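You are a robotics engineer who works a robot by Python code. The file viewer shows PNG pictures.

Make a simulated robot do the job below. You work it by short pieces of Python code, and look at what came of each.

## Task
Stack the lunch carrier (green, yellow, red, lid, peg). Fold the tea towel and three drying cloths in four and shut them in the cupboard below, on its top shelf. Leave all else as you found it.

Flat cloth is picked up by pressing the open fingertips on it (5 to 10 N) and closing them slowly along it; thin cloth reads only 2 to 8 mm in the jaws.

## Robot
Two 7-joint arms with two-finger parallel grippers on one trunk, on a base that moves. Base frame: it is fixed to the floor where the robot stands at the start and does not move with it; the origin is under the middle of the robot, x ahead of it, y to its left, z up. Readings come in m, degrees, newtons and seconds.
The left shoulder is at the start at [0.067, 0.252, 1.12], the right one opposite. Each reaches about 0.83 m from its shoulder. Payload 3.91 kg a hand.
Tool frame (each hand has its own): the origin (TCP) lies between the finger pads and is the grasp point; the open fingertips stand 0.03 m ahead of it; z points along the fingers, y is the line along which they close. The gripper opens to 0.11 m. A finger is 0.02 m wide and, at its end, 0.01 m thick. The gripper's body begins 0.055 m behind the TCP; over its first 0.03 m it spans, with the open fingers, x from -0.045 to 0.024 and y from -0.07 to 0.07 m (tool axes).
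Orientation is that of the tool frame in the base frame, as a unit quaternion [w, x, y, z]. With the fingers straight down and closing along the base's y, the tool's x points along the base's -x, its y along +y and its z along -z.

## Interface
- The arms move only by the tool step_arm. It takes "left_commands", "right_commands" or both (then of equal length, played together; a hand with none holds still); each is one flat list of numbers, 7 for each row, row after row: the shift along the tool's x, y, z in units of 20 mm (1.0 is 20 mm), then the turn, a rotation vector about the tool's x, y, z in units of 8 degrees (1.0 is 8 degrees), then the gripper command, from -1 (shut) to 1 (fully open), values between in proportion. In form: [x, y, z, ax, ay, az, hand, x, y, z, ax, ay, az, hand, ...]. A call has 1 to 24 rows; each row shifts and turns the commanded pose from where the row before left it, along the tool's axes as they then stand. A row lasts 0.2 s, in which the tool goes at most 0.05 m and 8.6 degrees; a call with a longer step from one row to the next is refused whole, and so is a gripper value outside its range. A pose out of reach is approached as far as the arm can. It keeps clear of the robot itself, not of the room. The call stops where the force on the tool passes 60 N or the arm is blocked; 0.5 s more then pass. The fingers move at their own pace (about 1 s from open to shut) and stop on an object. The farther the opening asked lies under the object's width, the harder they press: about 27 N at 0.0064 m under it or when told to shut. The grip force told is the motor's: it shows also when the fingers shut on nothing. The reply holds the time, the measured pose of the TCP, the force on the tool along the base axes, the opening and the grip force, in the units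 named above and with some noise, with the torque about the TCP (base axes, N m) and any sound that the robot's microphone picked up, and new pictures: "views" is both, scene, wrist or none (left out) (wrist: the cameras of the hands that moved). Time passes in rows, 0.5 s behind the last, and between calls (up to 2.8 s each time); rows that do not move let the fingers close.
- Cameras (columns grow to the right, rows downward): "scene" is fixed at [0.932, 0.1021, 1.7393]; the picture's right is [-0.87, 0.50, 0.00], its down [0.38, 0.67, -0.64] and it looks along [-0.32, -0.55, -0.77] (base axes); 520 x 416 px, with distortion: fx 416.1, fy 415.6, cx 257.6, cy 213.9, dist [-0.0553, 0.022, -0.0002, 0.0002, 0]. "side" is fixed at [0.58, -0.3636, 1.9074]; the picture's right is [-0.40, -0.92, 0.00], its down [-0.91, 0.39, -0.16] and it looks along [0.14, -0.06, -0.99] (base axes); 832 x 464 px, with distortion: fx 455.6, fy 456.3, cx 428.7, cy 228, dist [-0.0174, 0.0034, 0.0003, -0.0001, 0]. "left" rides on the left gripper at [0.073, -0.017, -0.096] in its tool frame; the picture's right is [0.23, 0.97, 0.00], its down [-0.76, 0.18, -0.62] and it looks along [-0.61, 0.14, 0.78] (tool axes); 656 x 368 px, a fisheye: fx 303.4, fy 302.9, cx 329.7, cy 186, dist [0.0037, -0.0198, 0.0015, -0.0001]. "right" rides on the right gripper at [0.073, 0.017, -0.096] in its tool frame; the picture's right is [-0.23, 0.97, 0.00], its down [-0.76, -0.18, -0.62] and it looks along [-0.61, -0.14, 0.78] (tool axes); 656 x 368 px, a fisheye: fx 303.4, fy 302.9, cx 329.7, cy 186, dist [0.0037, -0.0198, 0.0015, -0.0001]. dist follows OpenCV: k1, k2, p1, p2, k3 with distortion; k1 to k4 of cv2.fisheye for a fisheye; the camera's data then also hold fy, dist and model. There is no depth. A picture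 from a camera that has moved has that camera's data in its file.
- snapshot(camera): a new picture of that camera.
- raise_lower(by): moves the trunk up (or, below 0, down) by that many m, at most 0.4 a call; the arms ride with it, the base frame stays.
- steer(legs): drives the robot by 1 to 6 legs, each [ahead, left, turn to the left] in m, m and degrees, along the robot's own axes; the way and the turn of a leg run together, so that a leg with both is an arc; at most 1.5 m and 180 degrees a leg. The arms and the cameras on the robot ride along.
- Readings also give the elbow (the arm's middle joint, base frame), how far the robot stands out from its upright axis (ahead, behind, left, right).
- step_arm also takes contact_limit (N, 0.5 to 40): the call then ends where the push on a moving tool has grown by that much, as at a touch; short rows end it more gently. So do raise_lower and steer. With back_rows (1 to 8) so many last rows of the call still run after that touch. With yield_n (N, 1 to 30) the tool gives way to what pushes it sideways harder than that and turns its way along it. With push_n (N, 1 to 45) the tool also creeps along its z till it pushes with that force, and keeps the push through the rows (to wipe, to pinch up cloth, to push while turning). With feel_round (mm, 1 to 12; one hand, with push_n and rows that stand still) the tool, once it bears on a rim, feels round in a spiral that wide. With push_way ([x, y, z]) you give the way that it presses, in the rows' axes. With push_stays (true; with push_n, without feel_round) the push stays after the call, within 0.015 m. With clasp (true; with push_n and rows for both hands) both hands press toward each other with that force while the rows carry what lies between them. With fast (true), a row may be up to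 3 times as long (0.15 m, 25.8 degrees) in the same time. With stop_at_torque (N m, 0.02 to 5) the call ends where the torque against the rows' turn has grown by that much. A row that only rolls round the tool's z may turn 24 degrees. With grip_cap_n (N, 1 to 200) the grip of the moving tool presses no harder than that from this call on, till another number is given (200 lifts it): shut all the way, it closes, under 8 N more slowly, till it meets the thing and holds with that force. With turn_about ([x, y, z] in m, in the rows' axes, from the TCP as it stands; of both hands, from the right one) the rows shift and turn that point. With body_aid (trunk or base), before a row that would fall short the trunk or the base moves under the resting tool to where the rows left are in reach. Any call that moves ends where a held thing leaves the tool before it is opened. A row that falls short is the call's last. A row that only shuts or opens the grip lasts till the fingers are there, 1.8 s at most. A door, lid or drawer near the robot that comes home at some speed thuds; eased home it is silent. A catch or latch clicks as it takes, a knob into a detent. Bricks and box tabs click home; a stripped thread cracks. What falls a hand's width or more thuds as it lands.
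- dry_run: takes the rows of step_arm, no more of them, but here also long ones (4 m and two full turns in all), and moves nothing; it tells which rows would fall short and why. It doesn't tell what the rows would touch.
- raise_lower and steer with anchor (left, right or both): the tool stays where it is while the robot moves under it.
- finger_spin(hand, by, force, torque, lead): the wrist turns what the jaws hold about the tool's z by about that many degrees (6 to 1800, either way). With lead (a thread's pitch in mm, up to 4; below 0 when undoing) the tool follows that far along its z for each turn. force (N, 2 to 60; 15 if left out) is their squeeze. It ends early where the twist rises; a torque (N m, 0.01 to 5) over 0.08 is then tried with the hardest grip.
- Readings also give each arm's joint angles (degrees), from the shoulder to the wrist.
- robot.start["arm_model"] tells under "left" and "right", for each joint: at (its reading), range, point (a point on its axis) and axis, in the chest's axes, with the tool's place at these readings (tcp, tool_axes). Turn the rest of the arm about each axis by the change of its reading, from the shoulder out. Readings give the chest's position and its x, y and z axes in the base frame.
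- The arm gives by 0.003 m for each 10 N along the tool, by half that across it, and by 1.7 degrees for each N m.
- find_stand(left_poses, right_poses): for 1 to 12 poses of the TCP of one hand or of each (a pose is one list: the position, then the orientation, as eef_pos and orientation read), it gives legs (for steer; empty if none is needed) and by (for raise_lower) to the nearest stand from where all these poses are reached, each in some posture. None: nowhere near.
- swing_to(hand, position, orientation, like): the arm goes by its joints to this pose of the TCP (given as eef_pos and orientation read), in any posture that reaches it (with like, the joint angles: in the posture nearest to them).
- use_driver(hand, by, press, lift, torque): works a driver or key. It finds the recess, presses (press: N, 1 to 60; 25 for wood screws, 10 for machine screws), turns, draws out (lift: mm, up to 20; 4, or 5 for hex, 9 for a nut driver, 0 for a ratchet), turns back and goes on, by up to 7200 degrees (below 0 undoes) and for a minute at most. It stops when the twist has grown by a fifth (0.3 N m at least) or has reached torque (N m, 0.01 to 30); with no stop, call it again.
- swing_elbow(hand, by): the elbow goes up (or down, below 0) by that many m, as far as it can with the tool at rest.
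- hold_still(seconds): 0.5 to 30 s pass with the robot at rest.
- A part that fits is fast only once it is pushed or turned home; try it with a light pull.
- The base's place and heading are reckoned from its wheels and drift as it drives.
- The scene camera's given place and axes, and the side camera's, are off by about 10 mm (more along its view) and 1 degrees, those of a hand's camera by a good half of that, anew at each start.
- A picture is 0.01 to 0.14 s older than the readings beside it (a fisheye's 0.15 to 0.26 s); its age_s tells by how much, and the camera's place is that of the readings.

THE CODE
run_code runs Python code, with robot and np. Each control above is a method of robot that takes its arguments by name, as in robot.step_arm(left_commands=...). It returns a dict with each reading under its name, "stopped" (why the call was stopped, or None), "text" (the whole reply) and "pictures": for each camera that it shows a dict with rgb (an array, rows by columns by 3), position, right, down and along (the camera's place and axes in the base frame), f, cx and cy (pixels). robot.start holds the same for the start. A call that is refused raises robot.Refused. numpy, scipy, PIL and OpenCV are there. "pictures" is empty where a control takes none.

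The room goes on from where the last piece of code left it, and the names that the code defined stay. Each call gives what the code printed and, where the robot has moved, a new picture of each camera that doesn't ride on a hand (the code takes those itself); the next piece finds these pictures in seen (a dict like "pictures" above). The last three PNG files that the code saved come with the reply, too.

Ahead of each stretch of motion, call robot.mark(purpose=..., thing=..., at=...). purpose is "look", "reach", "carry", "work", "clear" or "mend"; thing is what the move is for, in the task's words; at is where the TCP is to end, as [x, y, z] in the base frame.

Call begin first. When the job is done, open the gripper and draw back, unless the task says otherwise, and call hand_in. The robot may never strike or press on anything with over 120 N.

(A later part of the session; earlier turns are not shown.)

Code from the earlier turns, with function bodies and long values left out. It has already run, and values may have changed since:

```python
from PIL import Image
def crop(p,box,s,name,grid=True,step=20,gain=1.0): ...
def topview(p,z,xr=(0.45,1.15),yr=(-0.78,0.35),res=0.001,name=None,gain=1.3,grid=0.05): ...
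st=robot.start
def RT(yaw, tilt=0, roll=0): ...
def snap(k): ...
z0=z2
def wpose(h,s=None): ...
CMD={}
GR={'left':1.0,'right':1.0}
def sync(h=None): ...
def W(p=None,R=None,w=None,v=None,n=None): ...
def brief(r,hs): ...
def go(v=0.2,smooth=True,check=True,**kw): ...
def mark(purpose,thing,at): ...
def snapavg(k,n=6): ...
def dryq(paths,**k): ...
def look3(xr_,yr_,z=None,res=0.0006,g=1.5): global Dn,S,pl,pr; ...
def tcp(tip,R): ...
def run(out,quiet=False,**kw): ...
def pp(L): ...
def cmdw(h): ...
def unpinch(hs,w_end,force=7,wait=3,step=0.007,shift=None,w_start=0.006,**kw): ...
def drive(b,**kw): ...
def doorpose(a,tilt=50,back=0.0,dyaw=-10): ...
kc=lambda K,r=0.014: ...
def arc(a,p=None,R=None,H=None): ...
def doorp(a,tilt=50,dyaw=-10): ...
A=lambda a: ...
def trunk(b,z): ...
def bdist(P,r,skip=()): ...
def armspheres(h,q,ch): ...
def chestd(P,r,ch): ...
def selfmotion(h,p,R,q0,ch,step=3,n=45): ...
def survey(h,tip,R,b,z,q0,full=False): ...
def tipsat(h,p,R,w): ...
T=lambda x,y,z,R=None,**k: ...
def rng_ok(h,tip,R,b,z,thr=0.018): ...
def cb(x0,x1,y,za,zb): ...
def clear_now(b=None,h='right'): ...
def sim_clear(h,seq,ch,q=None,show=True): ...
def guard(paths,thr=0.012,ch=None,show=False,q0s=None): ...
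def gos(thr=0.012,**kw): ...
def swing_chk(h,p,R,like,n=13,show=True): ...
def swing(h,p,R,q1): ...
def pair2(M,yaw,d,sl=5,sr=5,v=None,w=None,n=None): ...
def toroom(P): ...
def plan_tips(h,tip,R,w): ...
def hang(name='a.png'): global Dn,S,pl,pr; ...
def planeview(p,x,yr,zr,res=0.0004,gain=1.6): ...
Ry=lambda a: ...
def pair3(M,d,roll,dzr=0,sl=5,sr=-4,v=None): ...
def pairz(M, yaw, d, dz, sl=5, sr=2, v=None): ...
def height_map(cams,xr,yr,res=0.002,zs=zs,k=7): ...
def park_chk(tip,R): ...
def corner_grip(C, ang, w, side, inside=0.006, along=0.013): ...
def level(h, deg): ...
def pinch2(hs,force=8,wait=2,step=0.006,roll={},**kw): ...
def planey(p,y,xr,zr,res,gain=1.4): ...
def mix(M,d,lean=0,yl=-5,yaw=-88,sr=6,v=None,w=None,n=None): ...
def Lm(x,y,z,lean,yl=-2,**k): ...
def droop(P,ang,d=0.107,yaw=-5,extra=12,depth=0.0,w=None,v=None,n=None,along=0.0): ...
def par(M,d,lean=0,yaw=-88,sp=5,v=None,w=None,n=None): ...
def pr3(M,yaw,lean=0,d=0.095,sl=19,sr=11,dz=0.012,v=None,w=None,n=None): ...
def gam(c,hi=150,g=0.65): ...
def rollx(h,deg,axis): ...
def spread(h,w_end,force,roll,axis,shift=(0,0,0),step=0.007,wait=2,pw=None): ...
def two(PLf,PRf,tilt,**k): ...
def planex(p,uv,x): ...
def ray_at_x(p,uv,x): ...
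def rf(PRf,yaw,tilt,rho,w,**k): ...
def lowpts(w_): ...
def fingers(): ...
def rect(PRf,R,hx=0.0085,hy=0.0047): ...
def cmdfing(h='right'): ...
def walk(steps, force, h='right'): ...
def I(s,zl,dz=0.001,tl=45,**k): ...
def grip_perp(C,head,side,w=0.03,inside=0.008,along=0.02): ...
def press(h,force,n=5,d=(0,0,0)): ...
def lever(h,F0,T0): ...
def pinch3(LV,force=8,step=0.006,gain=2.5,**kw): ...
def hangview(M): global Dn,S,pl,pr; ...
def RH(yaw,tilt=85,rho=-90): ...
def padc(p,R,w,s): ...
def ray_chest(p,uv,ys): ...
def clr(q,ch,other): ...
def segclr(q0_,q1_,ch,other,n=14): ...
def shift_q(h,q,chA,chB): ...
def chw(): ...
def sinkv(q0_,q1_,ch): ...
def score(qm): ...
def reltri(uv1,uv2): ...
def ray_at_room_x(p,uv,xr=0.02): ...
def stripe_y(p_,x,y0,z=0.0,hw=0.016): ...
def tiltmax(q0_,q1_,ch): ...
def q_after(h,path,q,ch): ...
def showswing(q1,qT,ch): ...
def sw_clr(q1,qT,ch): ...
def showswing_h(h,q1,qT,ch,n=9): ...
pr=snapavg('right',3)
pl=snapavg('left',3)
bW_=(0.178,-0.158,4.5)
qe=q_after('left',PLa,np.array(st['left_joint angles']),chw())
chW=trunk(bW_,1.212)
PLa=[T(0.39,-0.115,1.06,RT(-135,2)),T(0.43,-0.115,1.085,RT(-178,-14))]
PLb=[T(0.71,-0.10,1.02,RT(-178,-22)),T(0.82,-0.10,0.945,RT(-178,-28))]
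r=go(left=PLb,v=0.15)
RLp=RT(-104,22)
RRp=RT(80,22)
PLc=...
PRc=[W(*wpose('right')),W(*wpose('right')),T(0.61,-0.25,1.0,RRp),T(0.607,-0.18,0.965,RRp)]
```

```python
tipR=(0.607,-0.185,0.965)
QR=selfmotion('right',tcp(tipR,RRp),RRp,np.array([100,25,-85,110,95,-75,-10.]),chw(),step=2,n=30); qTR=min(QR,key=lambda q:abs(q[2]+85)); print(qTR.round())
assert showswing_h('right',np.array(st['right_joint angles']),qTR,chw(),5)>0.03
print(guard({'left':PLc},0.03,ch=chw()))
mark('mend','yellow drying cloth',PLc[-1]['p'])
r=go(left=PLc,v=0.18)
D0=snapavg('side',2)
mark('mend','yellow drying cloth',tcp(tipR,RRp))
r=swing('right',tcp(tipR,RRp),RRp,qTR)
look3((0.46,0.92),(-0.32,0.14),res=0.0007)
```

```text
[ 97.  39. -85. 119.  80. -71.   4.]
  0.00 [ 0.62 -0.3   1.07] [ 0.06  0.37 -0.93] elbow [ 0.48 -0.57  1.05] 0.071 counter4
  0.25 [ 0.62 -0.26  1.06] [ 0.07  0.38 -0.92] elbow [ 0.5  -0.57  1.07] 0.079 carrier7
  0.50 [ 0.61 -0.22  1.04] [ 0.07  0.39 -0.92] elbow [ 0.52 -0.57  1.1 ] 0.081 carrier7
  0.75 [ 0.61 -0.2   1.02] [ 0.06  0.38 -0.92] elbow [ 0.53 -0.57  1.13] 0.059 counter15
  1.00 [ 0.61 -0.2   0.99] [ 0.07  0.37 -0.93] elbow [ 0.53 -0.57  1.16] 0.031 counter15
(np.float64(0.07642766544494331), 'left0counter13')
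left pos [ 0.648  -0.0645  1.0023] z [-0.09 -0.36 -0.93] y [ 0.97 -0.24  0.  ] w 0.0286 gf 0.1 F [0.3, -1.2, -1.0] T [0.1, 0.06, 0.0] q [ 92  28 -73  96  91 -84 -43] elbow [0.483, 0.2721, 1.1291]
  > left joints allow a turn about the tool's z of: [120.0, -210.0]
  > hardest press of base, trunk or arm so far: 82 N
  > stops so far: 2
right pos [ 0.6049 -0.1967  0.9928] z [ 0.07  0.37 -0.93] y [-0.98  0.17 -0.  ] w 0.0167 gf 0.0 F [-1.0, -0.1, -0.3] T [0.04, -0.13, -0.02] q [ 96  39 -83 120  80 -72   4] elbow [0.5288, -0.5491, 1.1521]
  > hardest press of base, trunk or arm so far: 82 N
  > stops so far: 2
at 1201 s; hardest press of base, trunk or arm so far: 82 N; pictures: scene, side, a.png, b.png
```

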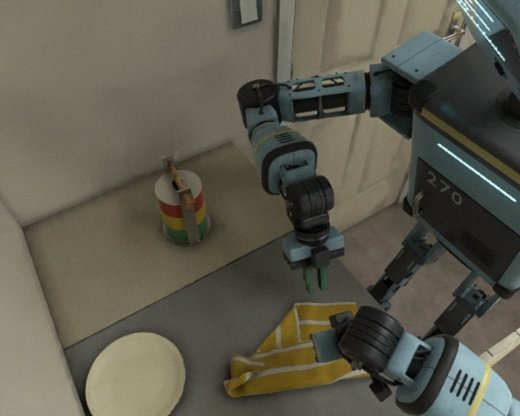

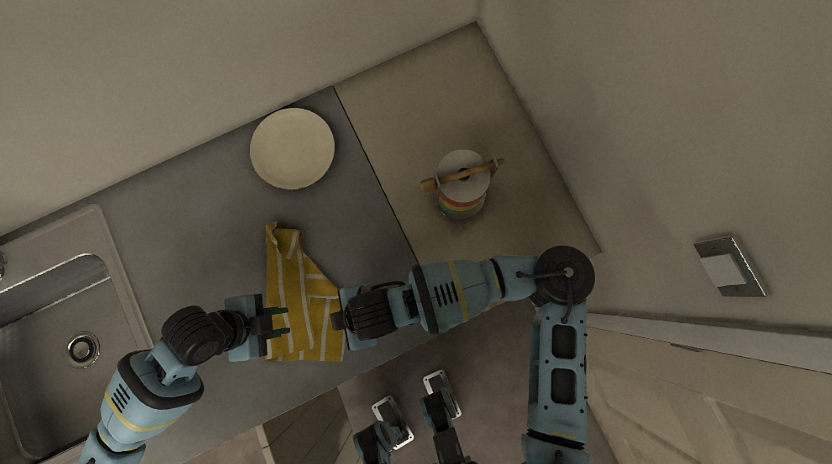

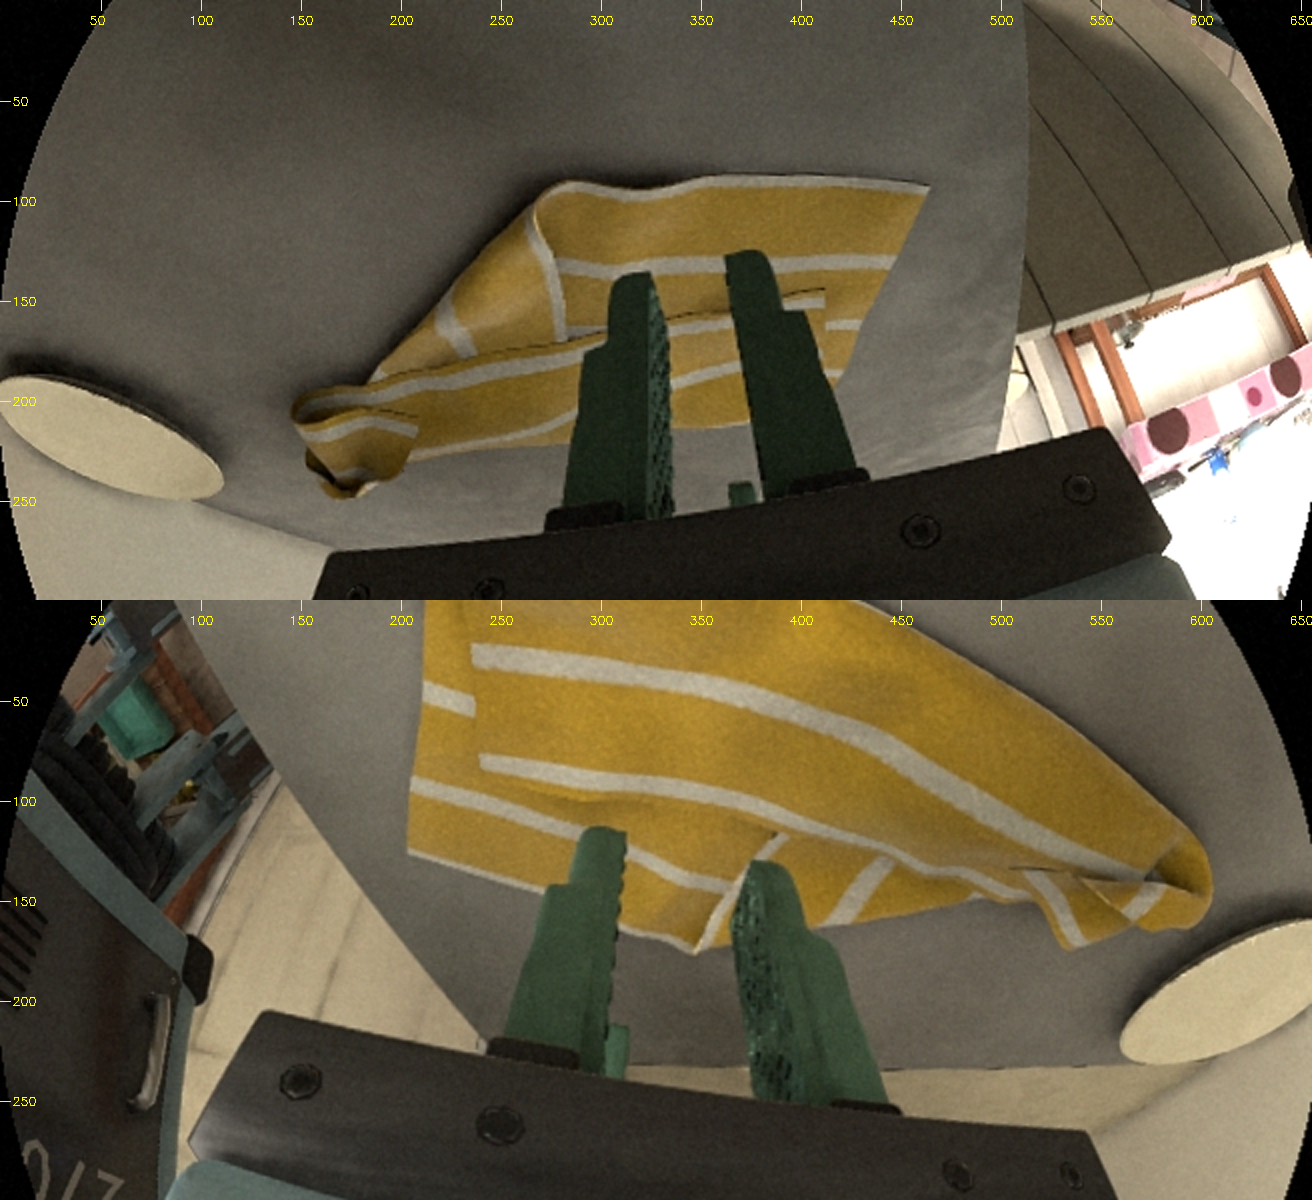

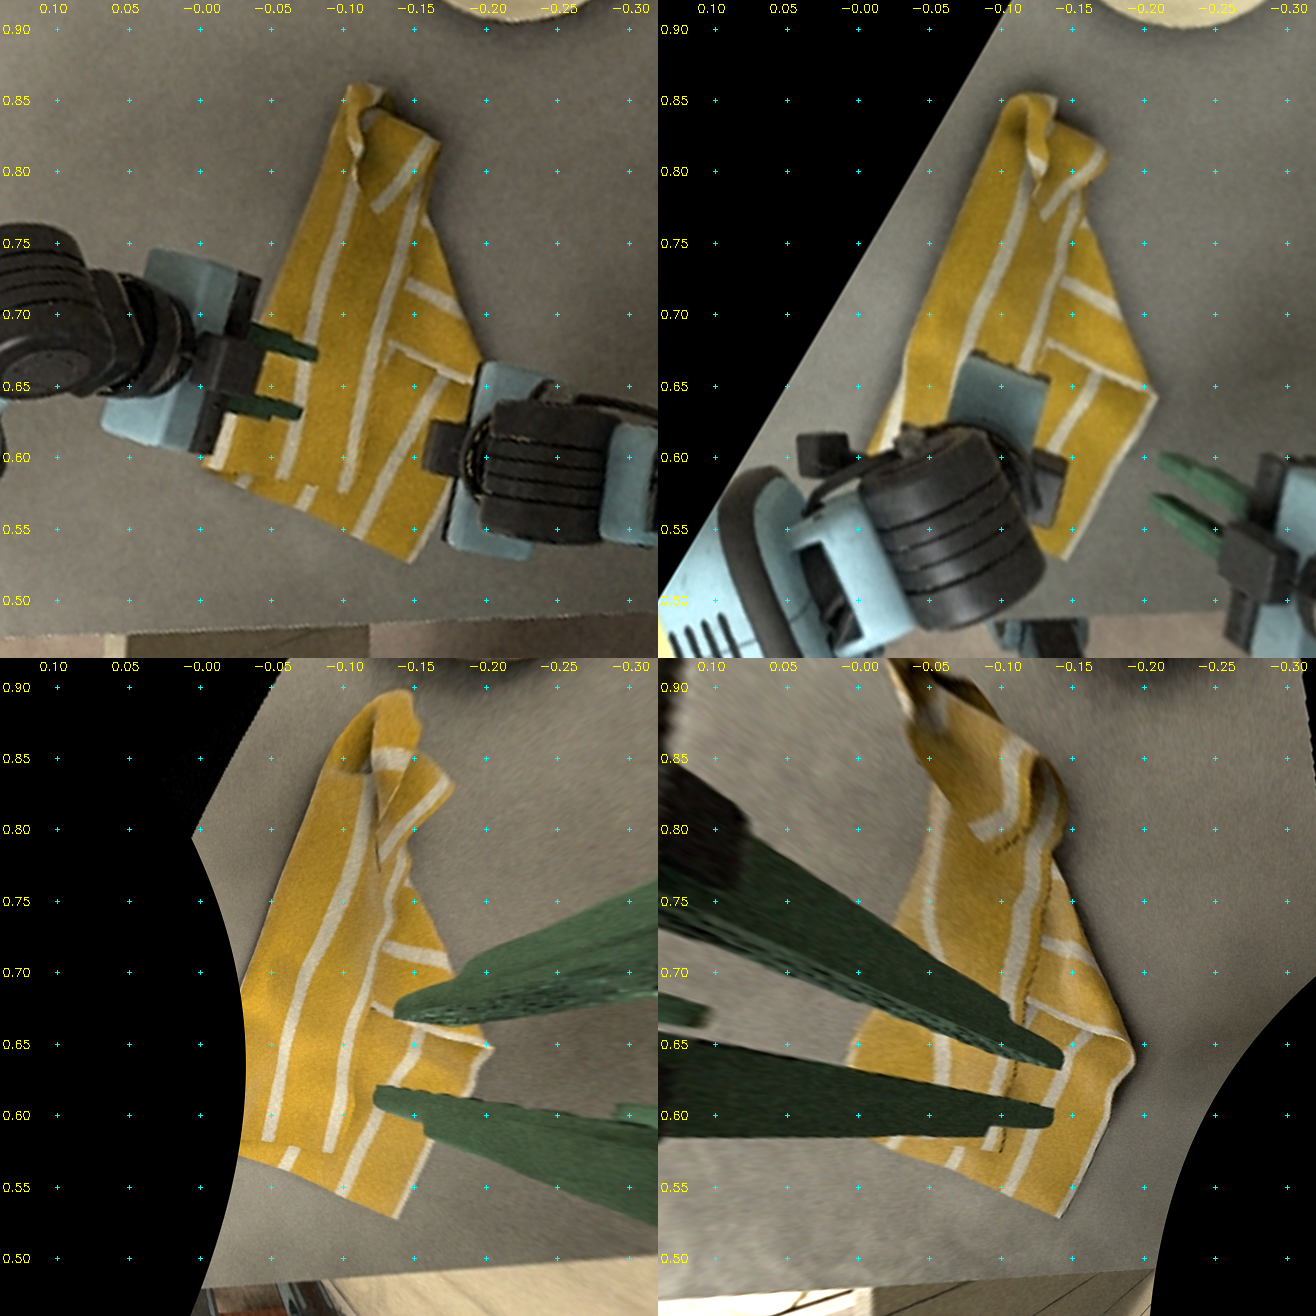

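```python
mark('mend','yellow drying cloth',tcp((0.68,0.045,0.915),RLp))
r=go(left=[T(0.626,-0.094,0.94,RLp),T(0.626,-0.096,0.919,RLp,v=0.08)],right=[T(0.60,-0.158,0.94,RRp),T(0.60,-0.155,0.9165,RRp,v=0.08)],v=0.15)
pL,RL_=CMD['left']; pR,RR_=CMD['right']; gL,gR=GR['left'],GR['right']; u=np.array([0.36,0.93,0])
n=12; LL=[(pL,RL_,gL)]*6+[(pL+u*0.15*k/n,RL_,gL) for k in range(1,n+1)]; LR=[(pR,RR_,gR)]*len(LL)
r=run({'left':LL,'right':LR},push_n=3,push_way=list(map(float,RL_.T@[0,0,-1.]))); sync()
look3((0.46,0.92),(-0.30,0.16),res=0.0007)
```

```text
left pos [ 0.6289 -0.0851  0.9472] z [-0.09 -0.36 -0.93] y [ 0.97 -0.24  0.  ] w 0.0286 gf 0.1 F [0.6, -1.4, -0.4] T [0.15, 0.08, -0.02] q [ 86  26 -76  98  85 -79 -41] elbow [0.4779, 0.264, 1.0981]
right pos [ 0.5974 -0.1655  0.945 ] z [ 0.07  0.36 -0.93] y [-0.98  0.17 -0.  ] w 0.0167 gf 0.2 F [-1.3, 0.0, 2.5] T [0.0, -0.15, -0.03] q [ 91  34 -86 116  72 -70   7] elbow [0.5371, -0.5201, 1.124]
  > left joints allow a turn about the tool's z of: [130.0, -210.0]
  > right joints allow a turn about the tool's z of: [190.0, -180.0]
  > hardest press of base, trunk or arm so far: 82 N
  > stops so far: 2
left pos [0.683  0.0536 0.9422] z [-0.09 -0.37 -0.93] y [ 0.97 -0.24  0.  ] w 0.0277 gf 0.3 F [-0.4, -3.8, 3.7] T [-0.01, 0.18, 0.03] q [ 85  38 -71  87  92 -83 -64] elbow [0.4441, 0.3209, 1.1072]
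right pos [ 0.5973 -0.1654  0.9449] z [ 0.07  0.37 -0.93] y [-0.99  0.17 -0.  ] w 0.0167 gf 0.1 F [-1.1, 1.1, 4.1] T [0.13, -0.16, -0.03] q [ 91  34 -86 116  72 -70   7] elbow [0.5361, -0.52, 1.1229]
  > left joints allow a turn about the tool's z of: [100.0, -230.0]
  > right joints allow a turn about the tool's z of: [190.0, -180.0]
  > hardest press of base, trunk or arm so far: 82 N
  > stops so far: 2
at 1207 s; hardest press of base, trunk or arm so far: 82 N; pictures: scene, side, a.png, b.png
```

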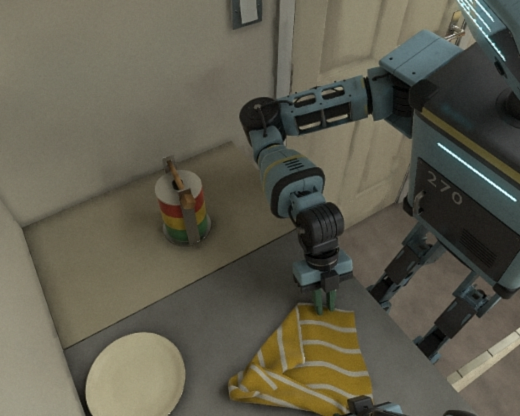

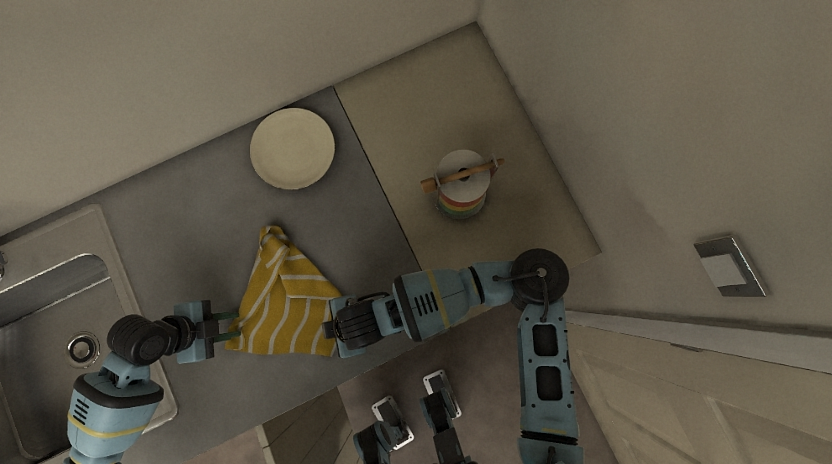

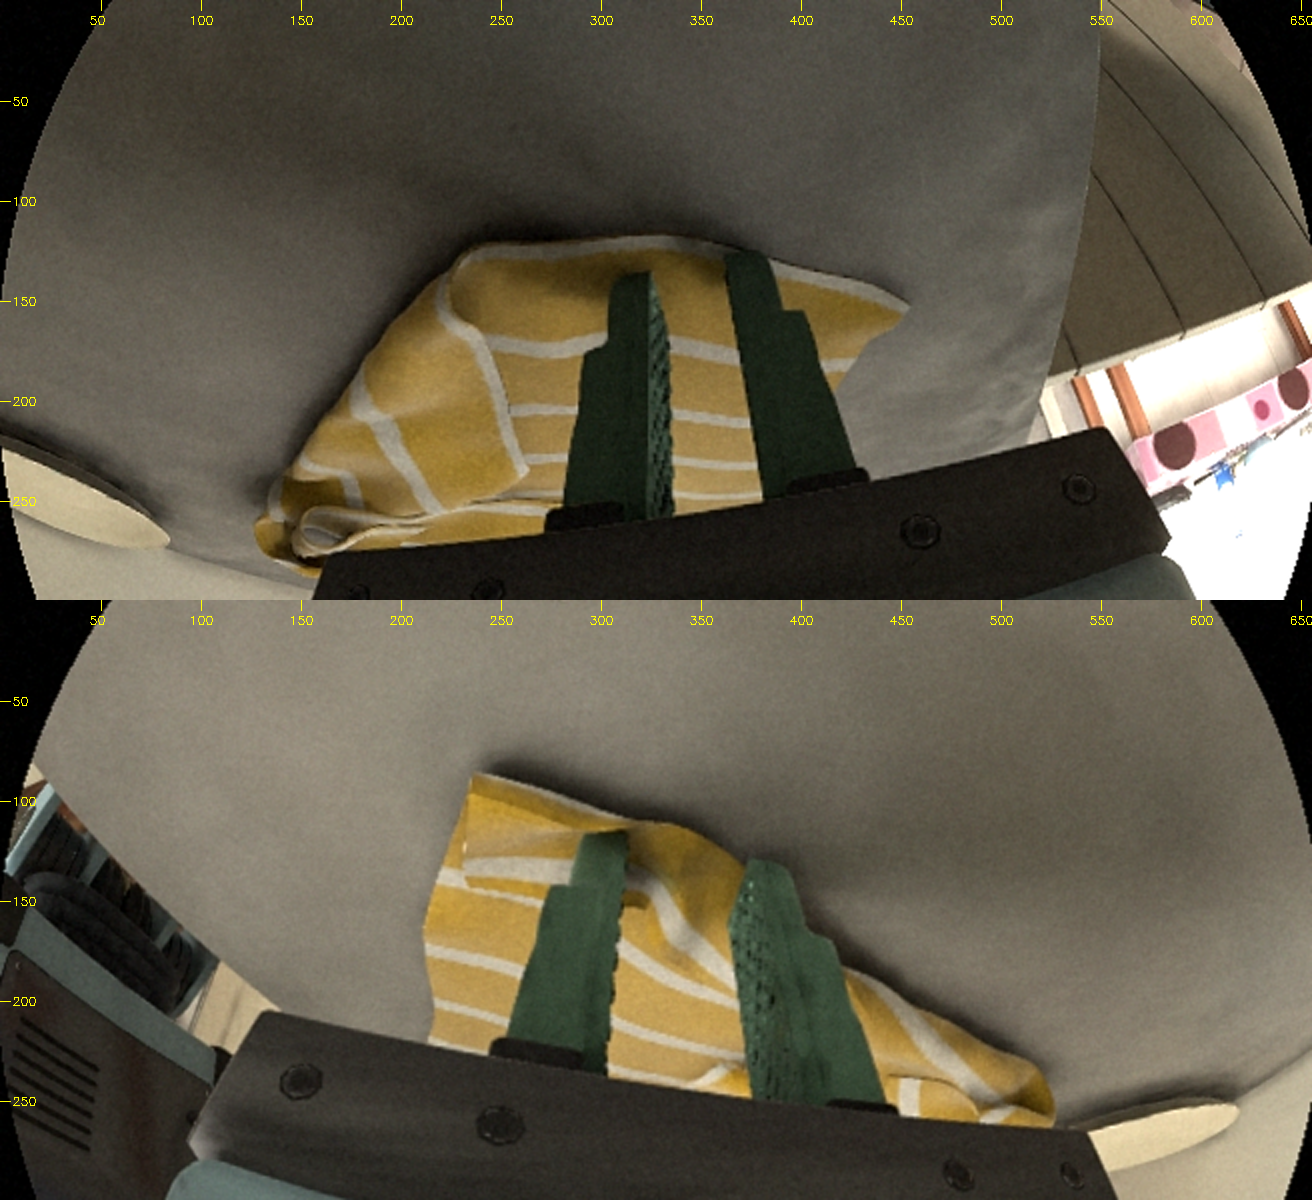

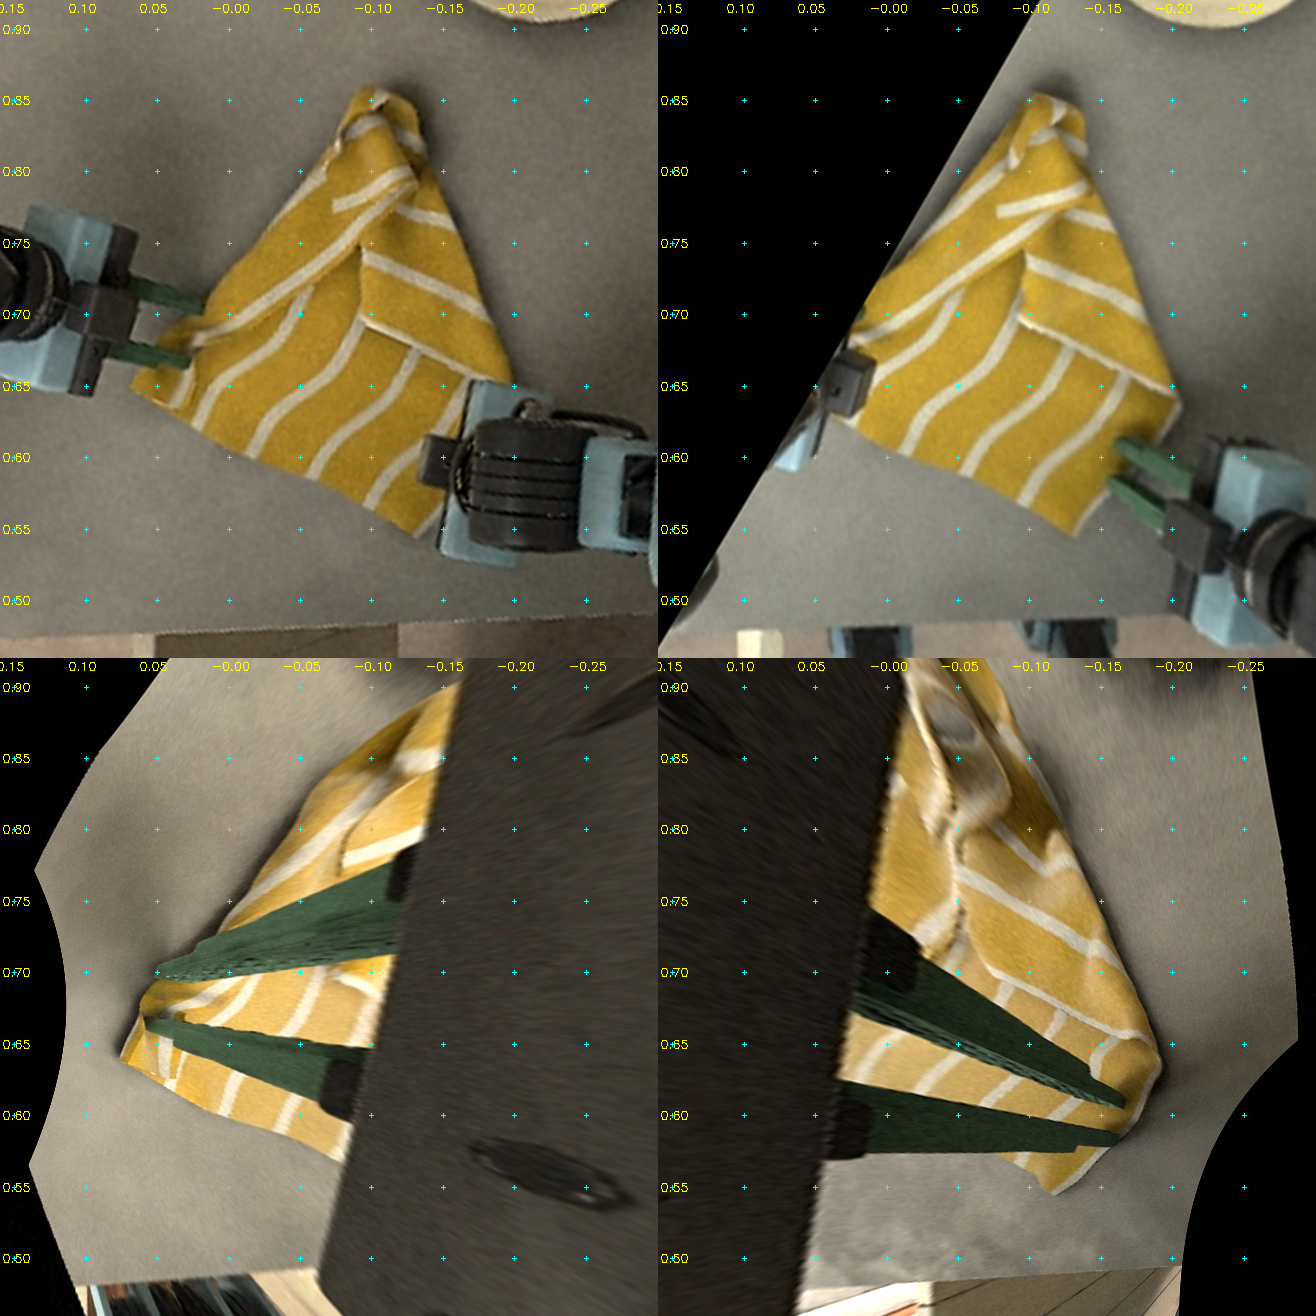

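```python
mark('mend','yellow drying cloth',tcp((0.695,0.105,0.915),RLp))
pL,RL_=CMD['left']; pR,RR_=CMD['right']; u=np.array([0.22,0.975,0])
n=6; LL=[(pL,RL_,gL)]*2+[(pL+u*0.062*k/n,RL_,gL) for k in range(1,n+1)]; LR=[(pR,RR_,gR)]*len(LL)
r=run({'left':LL,'right':LR},push_n=2.5,push_way=list(map(float,RL_.T@[0,0,-1.]))); sync()
RLq=RT(-112,12); RRq=RT(66,12)
r=go(left=[T(0.695,0.115,0.935,RLp),T(0.68,0.09,0.965,RLq,w=0.046)],right=[T(0.60,-0.155,0.935,RRp),T(0.585,-0.14,0.965,RRq,w=0.046)],v=0.12)
look3((0.46,0.92),(-0.28,0.18),res=0.0007)
```

```text
left pos [0.6974 0.1131 0.9402] z [-0.09 -0.37 -0.93] y [ 0.97 -0.24  0.  ] w 0.0277 gf 0.0 F [-0.9, -5.8, 5.3] T [0.02, 0.21, 0.07] q [ 85  41 -69  81  93 -86 -74] elbow [0.4309, 0.3361, 1.111]
right pos [ 0.5969 -0.1658  0.945 ] z [ 0.07  0.36 -0.93] y [-0.98  0.17 -0.  ] w 0.0167 gf 0.3 F [-0.5, 0.2, 2.6] T [0.08, -0.17, -0.02] q [ 91  34 -86 116  72 -70   7] elbow [0.537, -0.52, 1.1228]
  > left joints allow a turn about the tool's z of: [90.0, -240.0]
  > right joints allow a turn about the tool's z of: [190.0, -180.0]
  > hardest press of base, trunk or arm so far: 82 N
  > stops so far: 2
left pos [0.6825 0.0974 0.9919] z [-0.08 -0.19 -0.98] y [ 0.93 -0.37 -0.  ] w 0.0455 gf 0.1 F [0.6, -0.6, -0.5] T [0.06, 0.09, -0.01] q [ 92  40 -71  90  88 -94 -69] elbow [0.4449, 0.332, 1.1387]
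right pos [ 0.5832 -0.1453  0.9925] z [ 0.08  0.19 -0.98] y [-0.91  0.41  0.  ] w 0.0461 gf 0.2 F [-0.6, -1.0, -0.9] T [0.15, -0.09, 0.01] q [ 98  25 -84 116  77 -85  29] elbow [0.5621, -0.469, 1.156]
  > left joints allow a turn about the tool's z of: [100.0, -240.0]
  > right joints allow a turn about the tool's z of: [150.0, -200.0]
  > hardest press of base, trunk or arm so far: 82 N
  > stops so far: 2
at 1210 s; hardest press of base, trunk or arm so far: 82 N; pictures: scene, side, a.png, b.png
```

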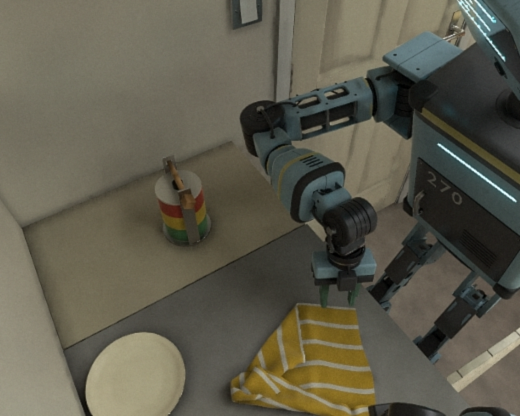

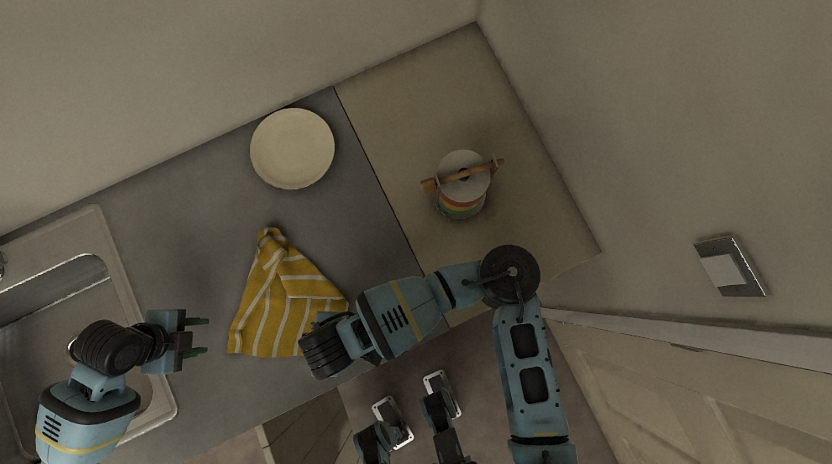

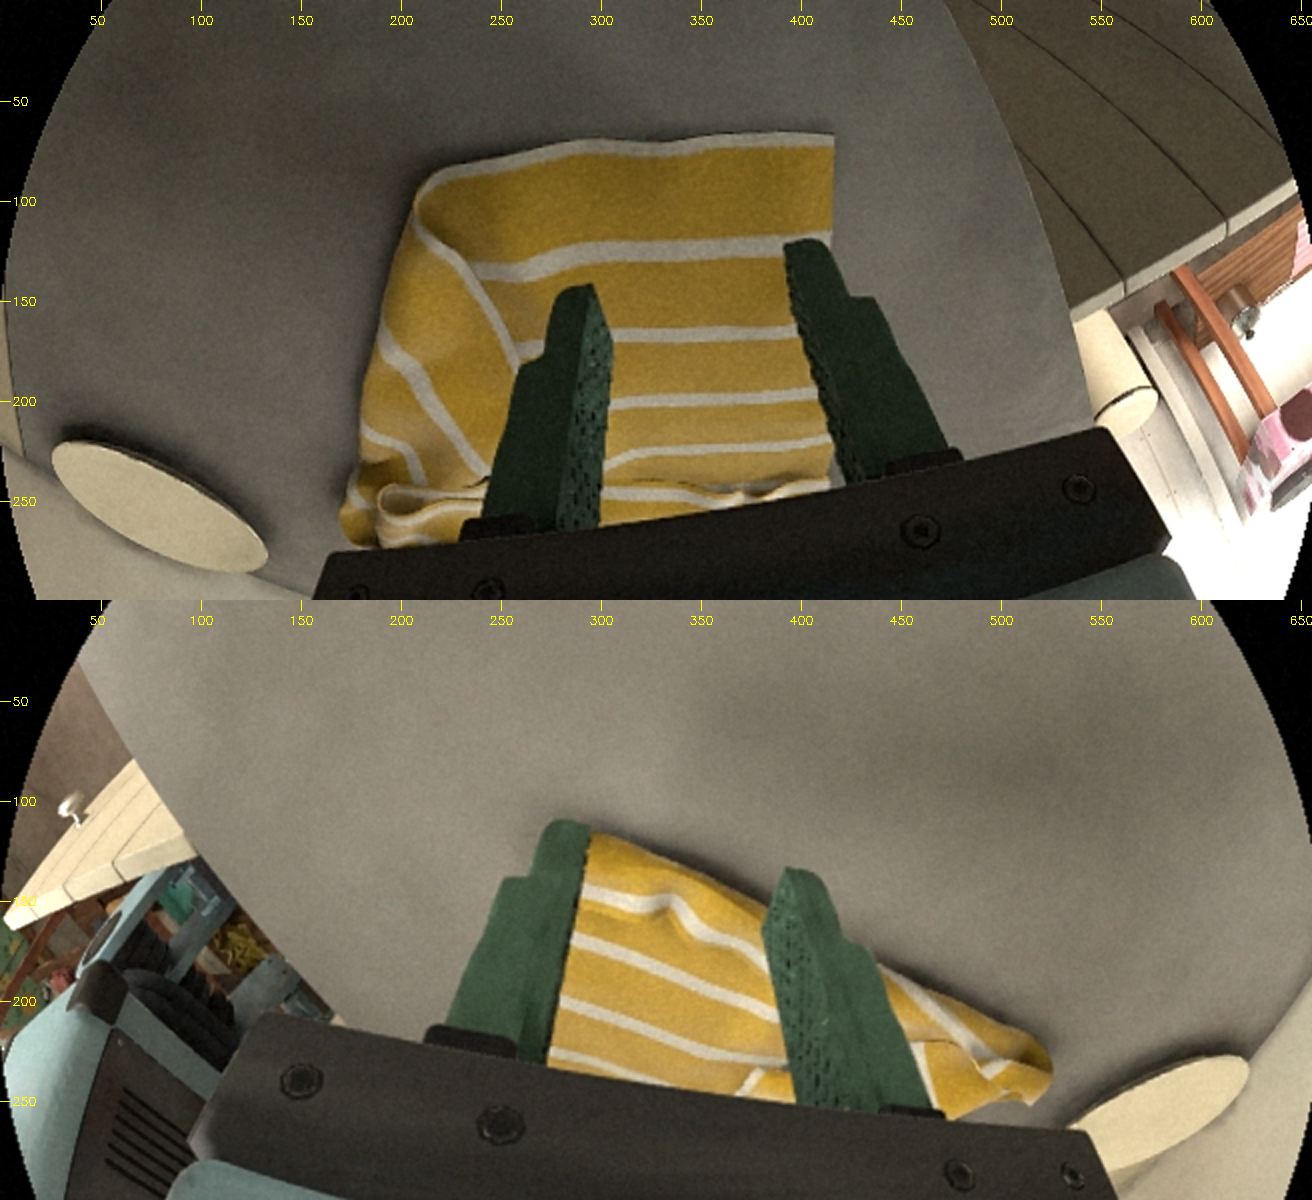

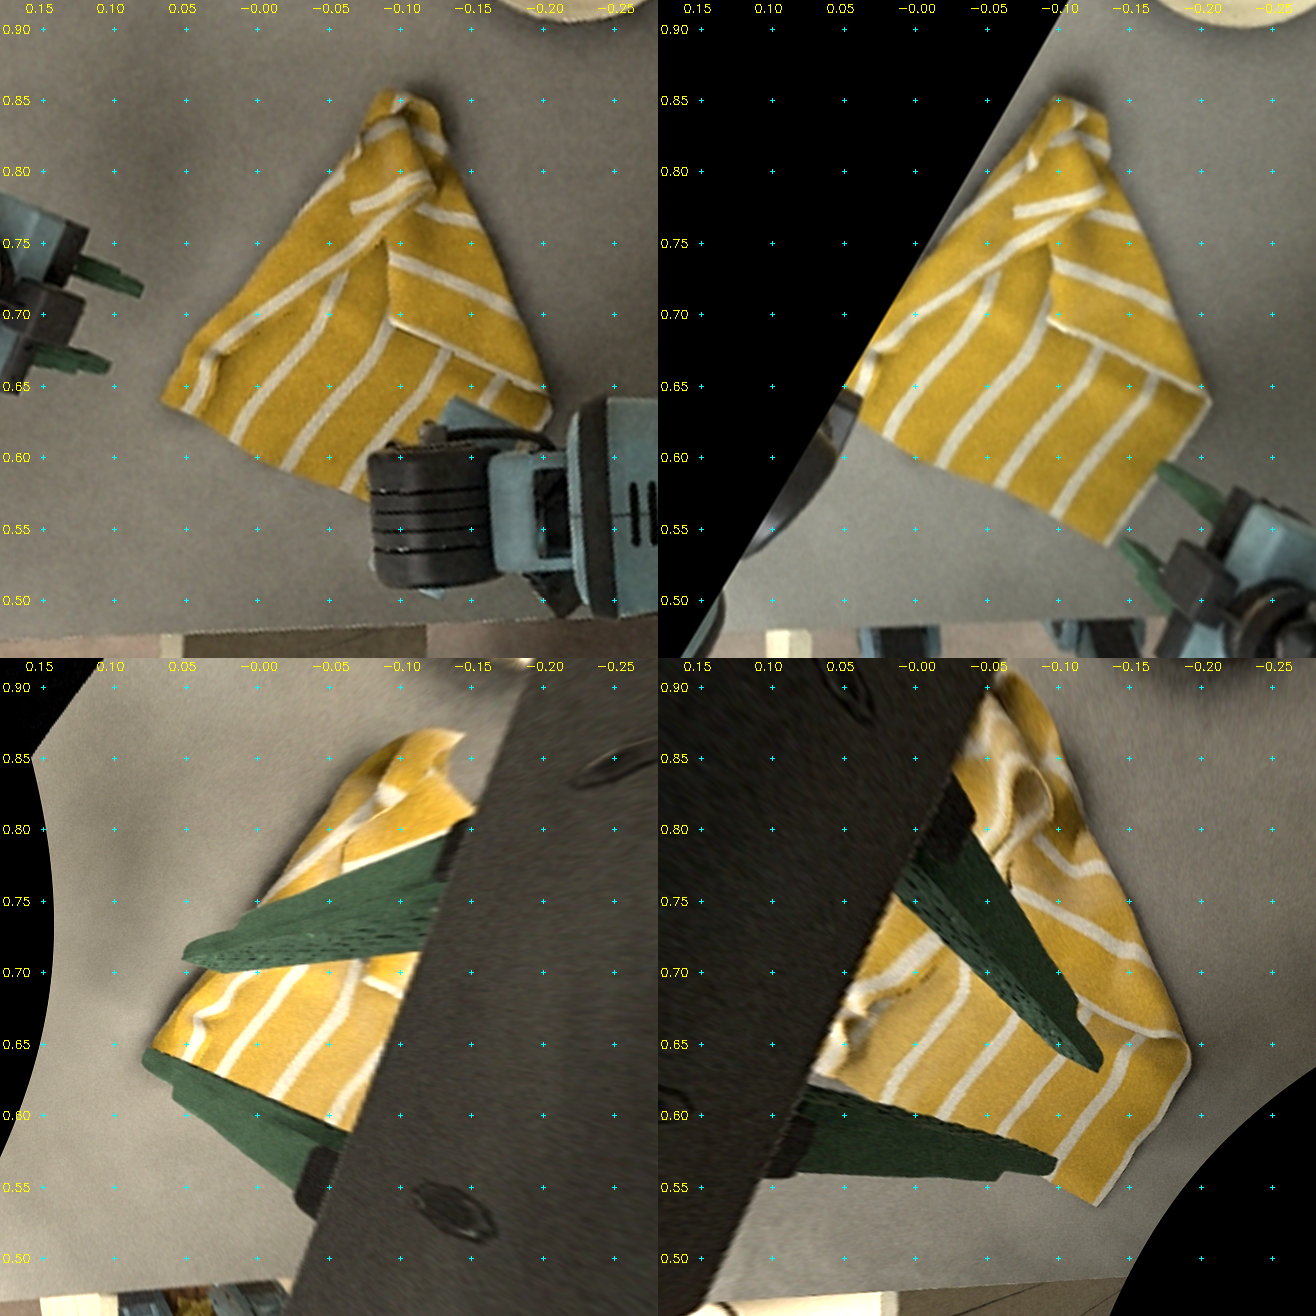

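```python
D1=snapavg('side',4); S1=snapavg('scene',4)
Image.fromarray(np.hstack([topview(p_,z0+0.002,(0.50,0.75),(-0.20,0.10),0.0005,None,gain=1.5) for p_ in (S1,pl,pr)])).save('a.png')
```

```text
at 1210 s; hardest press of base, trunk or arm so far: 82 N; pictures: a.png
```

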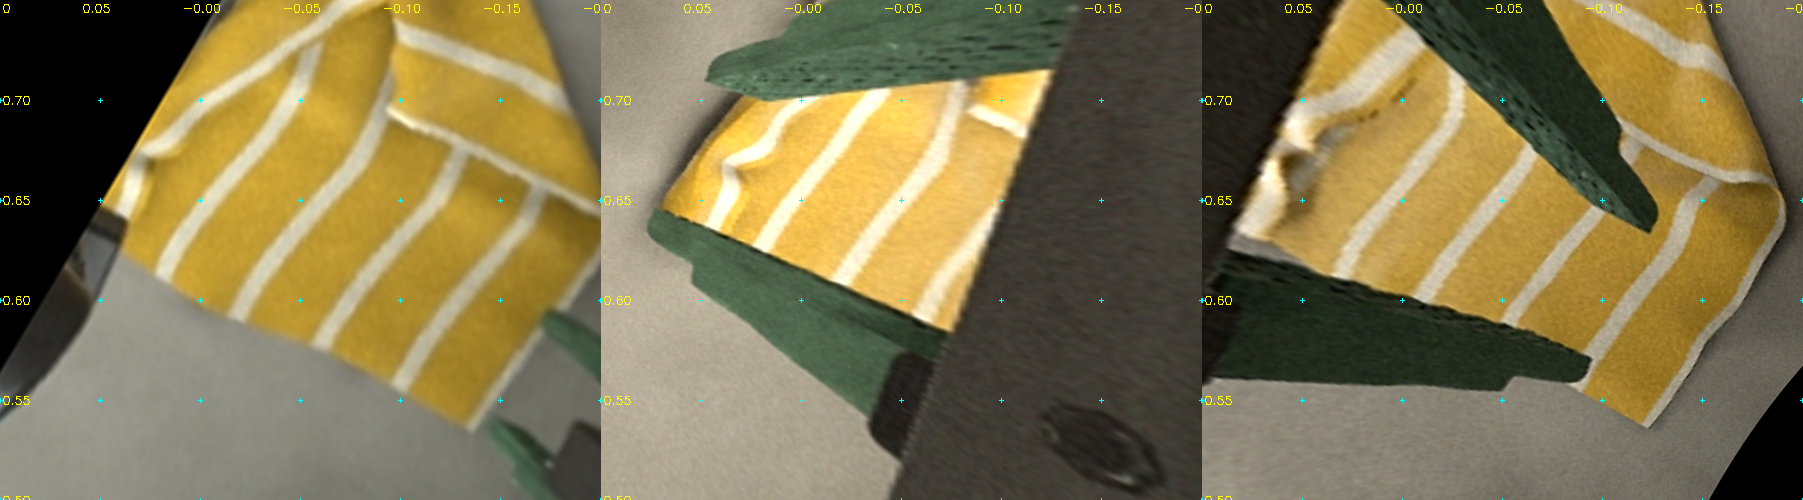

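```python
Mh=np.array([0.618,-0.0445]); yh=-118; dh=0.176
kw_=dict(d=dh,sl=7,sr=6,dz=0)
mark('mend','yellow drying cloth',(0.618,-0.0445,0.94))
P_=pp([pr3((*Mh,0.94),yh,0,w=0.048,**kw_),pr3((*Mh,0.9155),yh,0,v=0.08,**kw_)])
print(guard(P_,0.015,ch=chw())); r=go(v=0.15,**P_)
FT={h:(np.array(st[h+'_ft_force']),np.array(st[h+'_torque'])) for h in('left','right')}
r=run({h:[(*CMD[h],GR[h])]*6 for h in('left','right')},push_n=8)
LV={h:lever(h,*FT[h]) for h in FT}
```

```text
(np.float64(0.05783604113978963), 'right1carrier4')
left pos [0.6606 0.038  0.943 ] z [-0.06 -0.1  -0.99] y [ 0.88 -0.47 -0.  ] w 0.0475 gf 0.1 F [1.1, -0.9, 0.8] T [0.12, 0.12, -0.01] q [ 89  34 -77  95  81 -91 -64] elbow [0.46, 0.3048, 1.12]
right pos [ 0.5757 -0.1241  0.9444] z [ 0.05  0.09 -0.99] y [-0.88  0.47  0.  ] w 0.0482 gf 0.1 F [-0.4, -1.2, 0.6] T [0.12, -0.08, 0.02] q [ 96  18 -90 109  74 -86  34] elbow [0.566, -0.43, 1.1381]
  > left joints allow a turn about the tool's z of: [100.0, -240.0]
  > right joints allow a turn about the tool's z of: [150.0, -210.0]
  > hardest press of base, trunk or arm so far: 82 N
  > stops so far: 2
left pos [0.661  0.0378 0.9419] z [-0.06 -0.1  -0.99] y [ 0.88 -0.47 -0.  ] w 0.0476 gf 0.0 F [0.7, -0.2, 9.1] T [0.19, 0.22, -0.01] q [ 89  34 -77  95  81 -91 -64] elbow [0.46, 0.3041, 1.119]
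right pos [ 0.576  -0.1243  0.944 ] z [ 0.05  0.09 -0.99] y [-0.88  0.47 -0.  ] w 0.0482 gf 0.0 F [-0.2, -1.0, 6.6] T [0.03, -0.16, 0.03] q [ 96  18 -90 109  74 -86  34] elbow [0.566, -0.43, 1.1381]
  > left_mean force: [0.77, -0.49, 7.62]
  > right_mean force: [-0.55, -1.2, 7.59]
  > left joints allow a turn about the tool's z of: [100.0, -240.0]
  > right joints allow a turn about the tool's z of: [150.0, -210.0]
  > hardest press of base, trunk or arm so far: 82 N
  > stops so far: 2
left dF [-0.4  0.7  8.3] dT [0.07 0.1  0.  ] lever along +y -0.0118 of 0.0288 tip z 0.9121
right dF [0.2 0.2 6. ] dT [-0.09 -0.08  0.01] lever along +y -0.0184 of 0.0291 tip z 0.9142
at 1214 s; hardest press of base, trunk or arm so far: 82 N; pictures: scene, side
```

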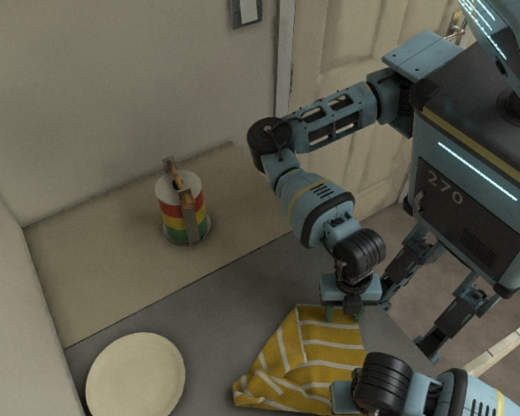

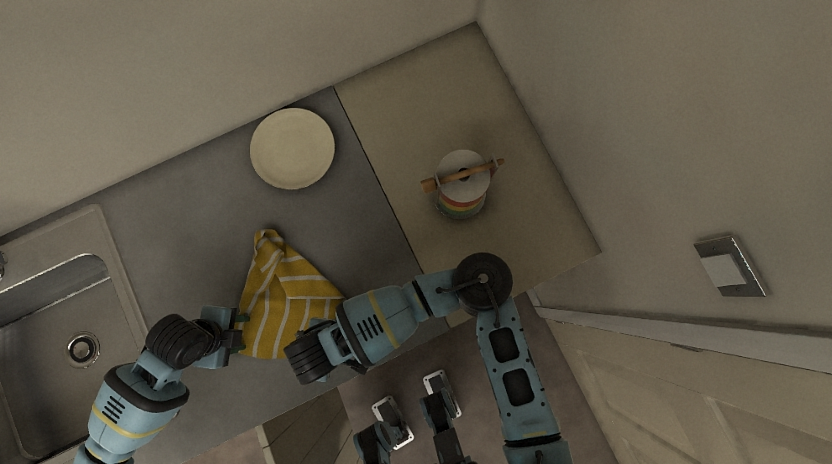

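```python
r=pinch3(LV,8); sync()
P_=pp([pr3((0.613,-0.047,0.975),-115,0,**dict(kw_,d=0.175))])
r=go(v=0.12,**P_)
pr=snap('right'); pl=snap('left')
Image.fromarray(np.vstack([crop(pr,(0,0,656,300),2,None,step=50,gain=1.3),crop(pl,(0,0,656,300),2,None,step=50,gain=1.3)])).save('a.png')
```

```text
left pos [0.6614 0.037  0.9432] z [-0.06 -0.1  -0.99] y [ 0.88 -0.47 -0.  ] w 0.0066 gf 13.2 F [-1.1, -2.1, 8.5] T [0.07, 0.02, 0.01] q [ 89  34 -77  94  81 -91 -65] elbow [0.46, 0.3041, 1.119]
right pos [ 0.5764 -0.1242  0.944 ] z [ 0.06  0.09 -0.99] y [-0.88  0.47 -0.01] w 0.0064 gf 5.5 F [0.2, -1.9, 7.7] T [0.09, -0.01, 0.03] q [ 96  18 -90 108  74 -86  34] elbow [0.566, -0.4289, 1.1381]
  > left_mean force: [-0.42, -1.61, 8.27]
  > right_mean force: [0.21, -1.81, 7.75]
  > left joints allow a turn about the tool's z of: [100.0, -240.0]
  > right joints allow a turn about the tool's z of: [150.0, -210.0]
  > hardest press of base, trunk or arm so far: 82 N
  > stops so far: 2
left pos [0.6516 0.0354 1.0011] z [-0.05 -0.1  -0.99] y [ 0.91 -0.42 -0.  ] w 0.0034 gf 3.8 F [1.3, -0.3, -0.2] T [0.03, 0.19, -0.01] q [ 93  36 -73  99  85 -96 -58] elbow [0.463, 0.3101, 1.1422]
right pos [ 0.575  -0.1297  1.0006] z [ 0.04  0.1  -0.99] y [-0.91  0.42  0.  ] w 0.0022 gf 27.4 F [-0.3, -1.1, -0.5] T [0.15, -0.04, 0.01] q [100  19 -84 111  81 -90  32] elbow [0.5699, -0.4351, 1.165]
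  > left joints allow a turn about the tool's z of: [110.0, -230.0]
  > right joints allow a turn about the tool's z of: [150.0, -200.0]
  > hardest press of base, trunk or arm so far: 82 N
  > stops so far: 2
at 1224 s; hardest press of base, trunk or arm so far: 82 N; pictures: scene, side, a.png
```

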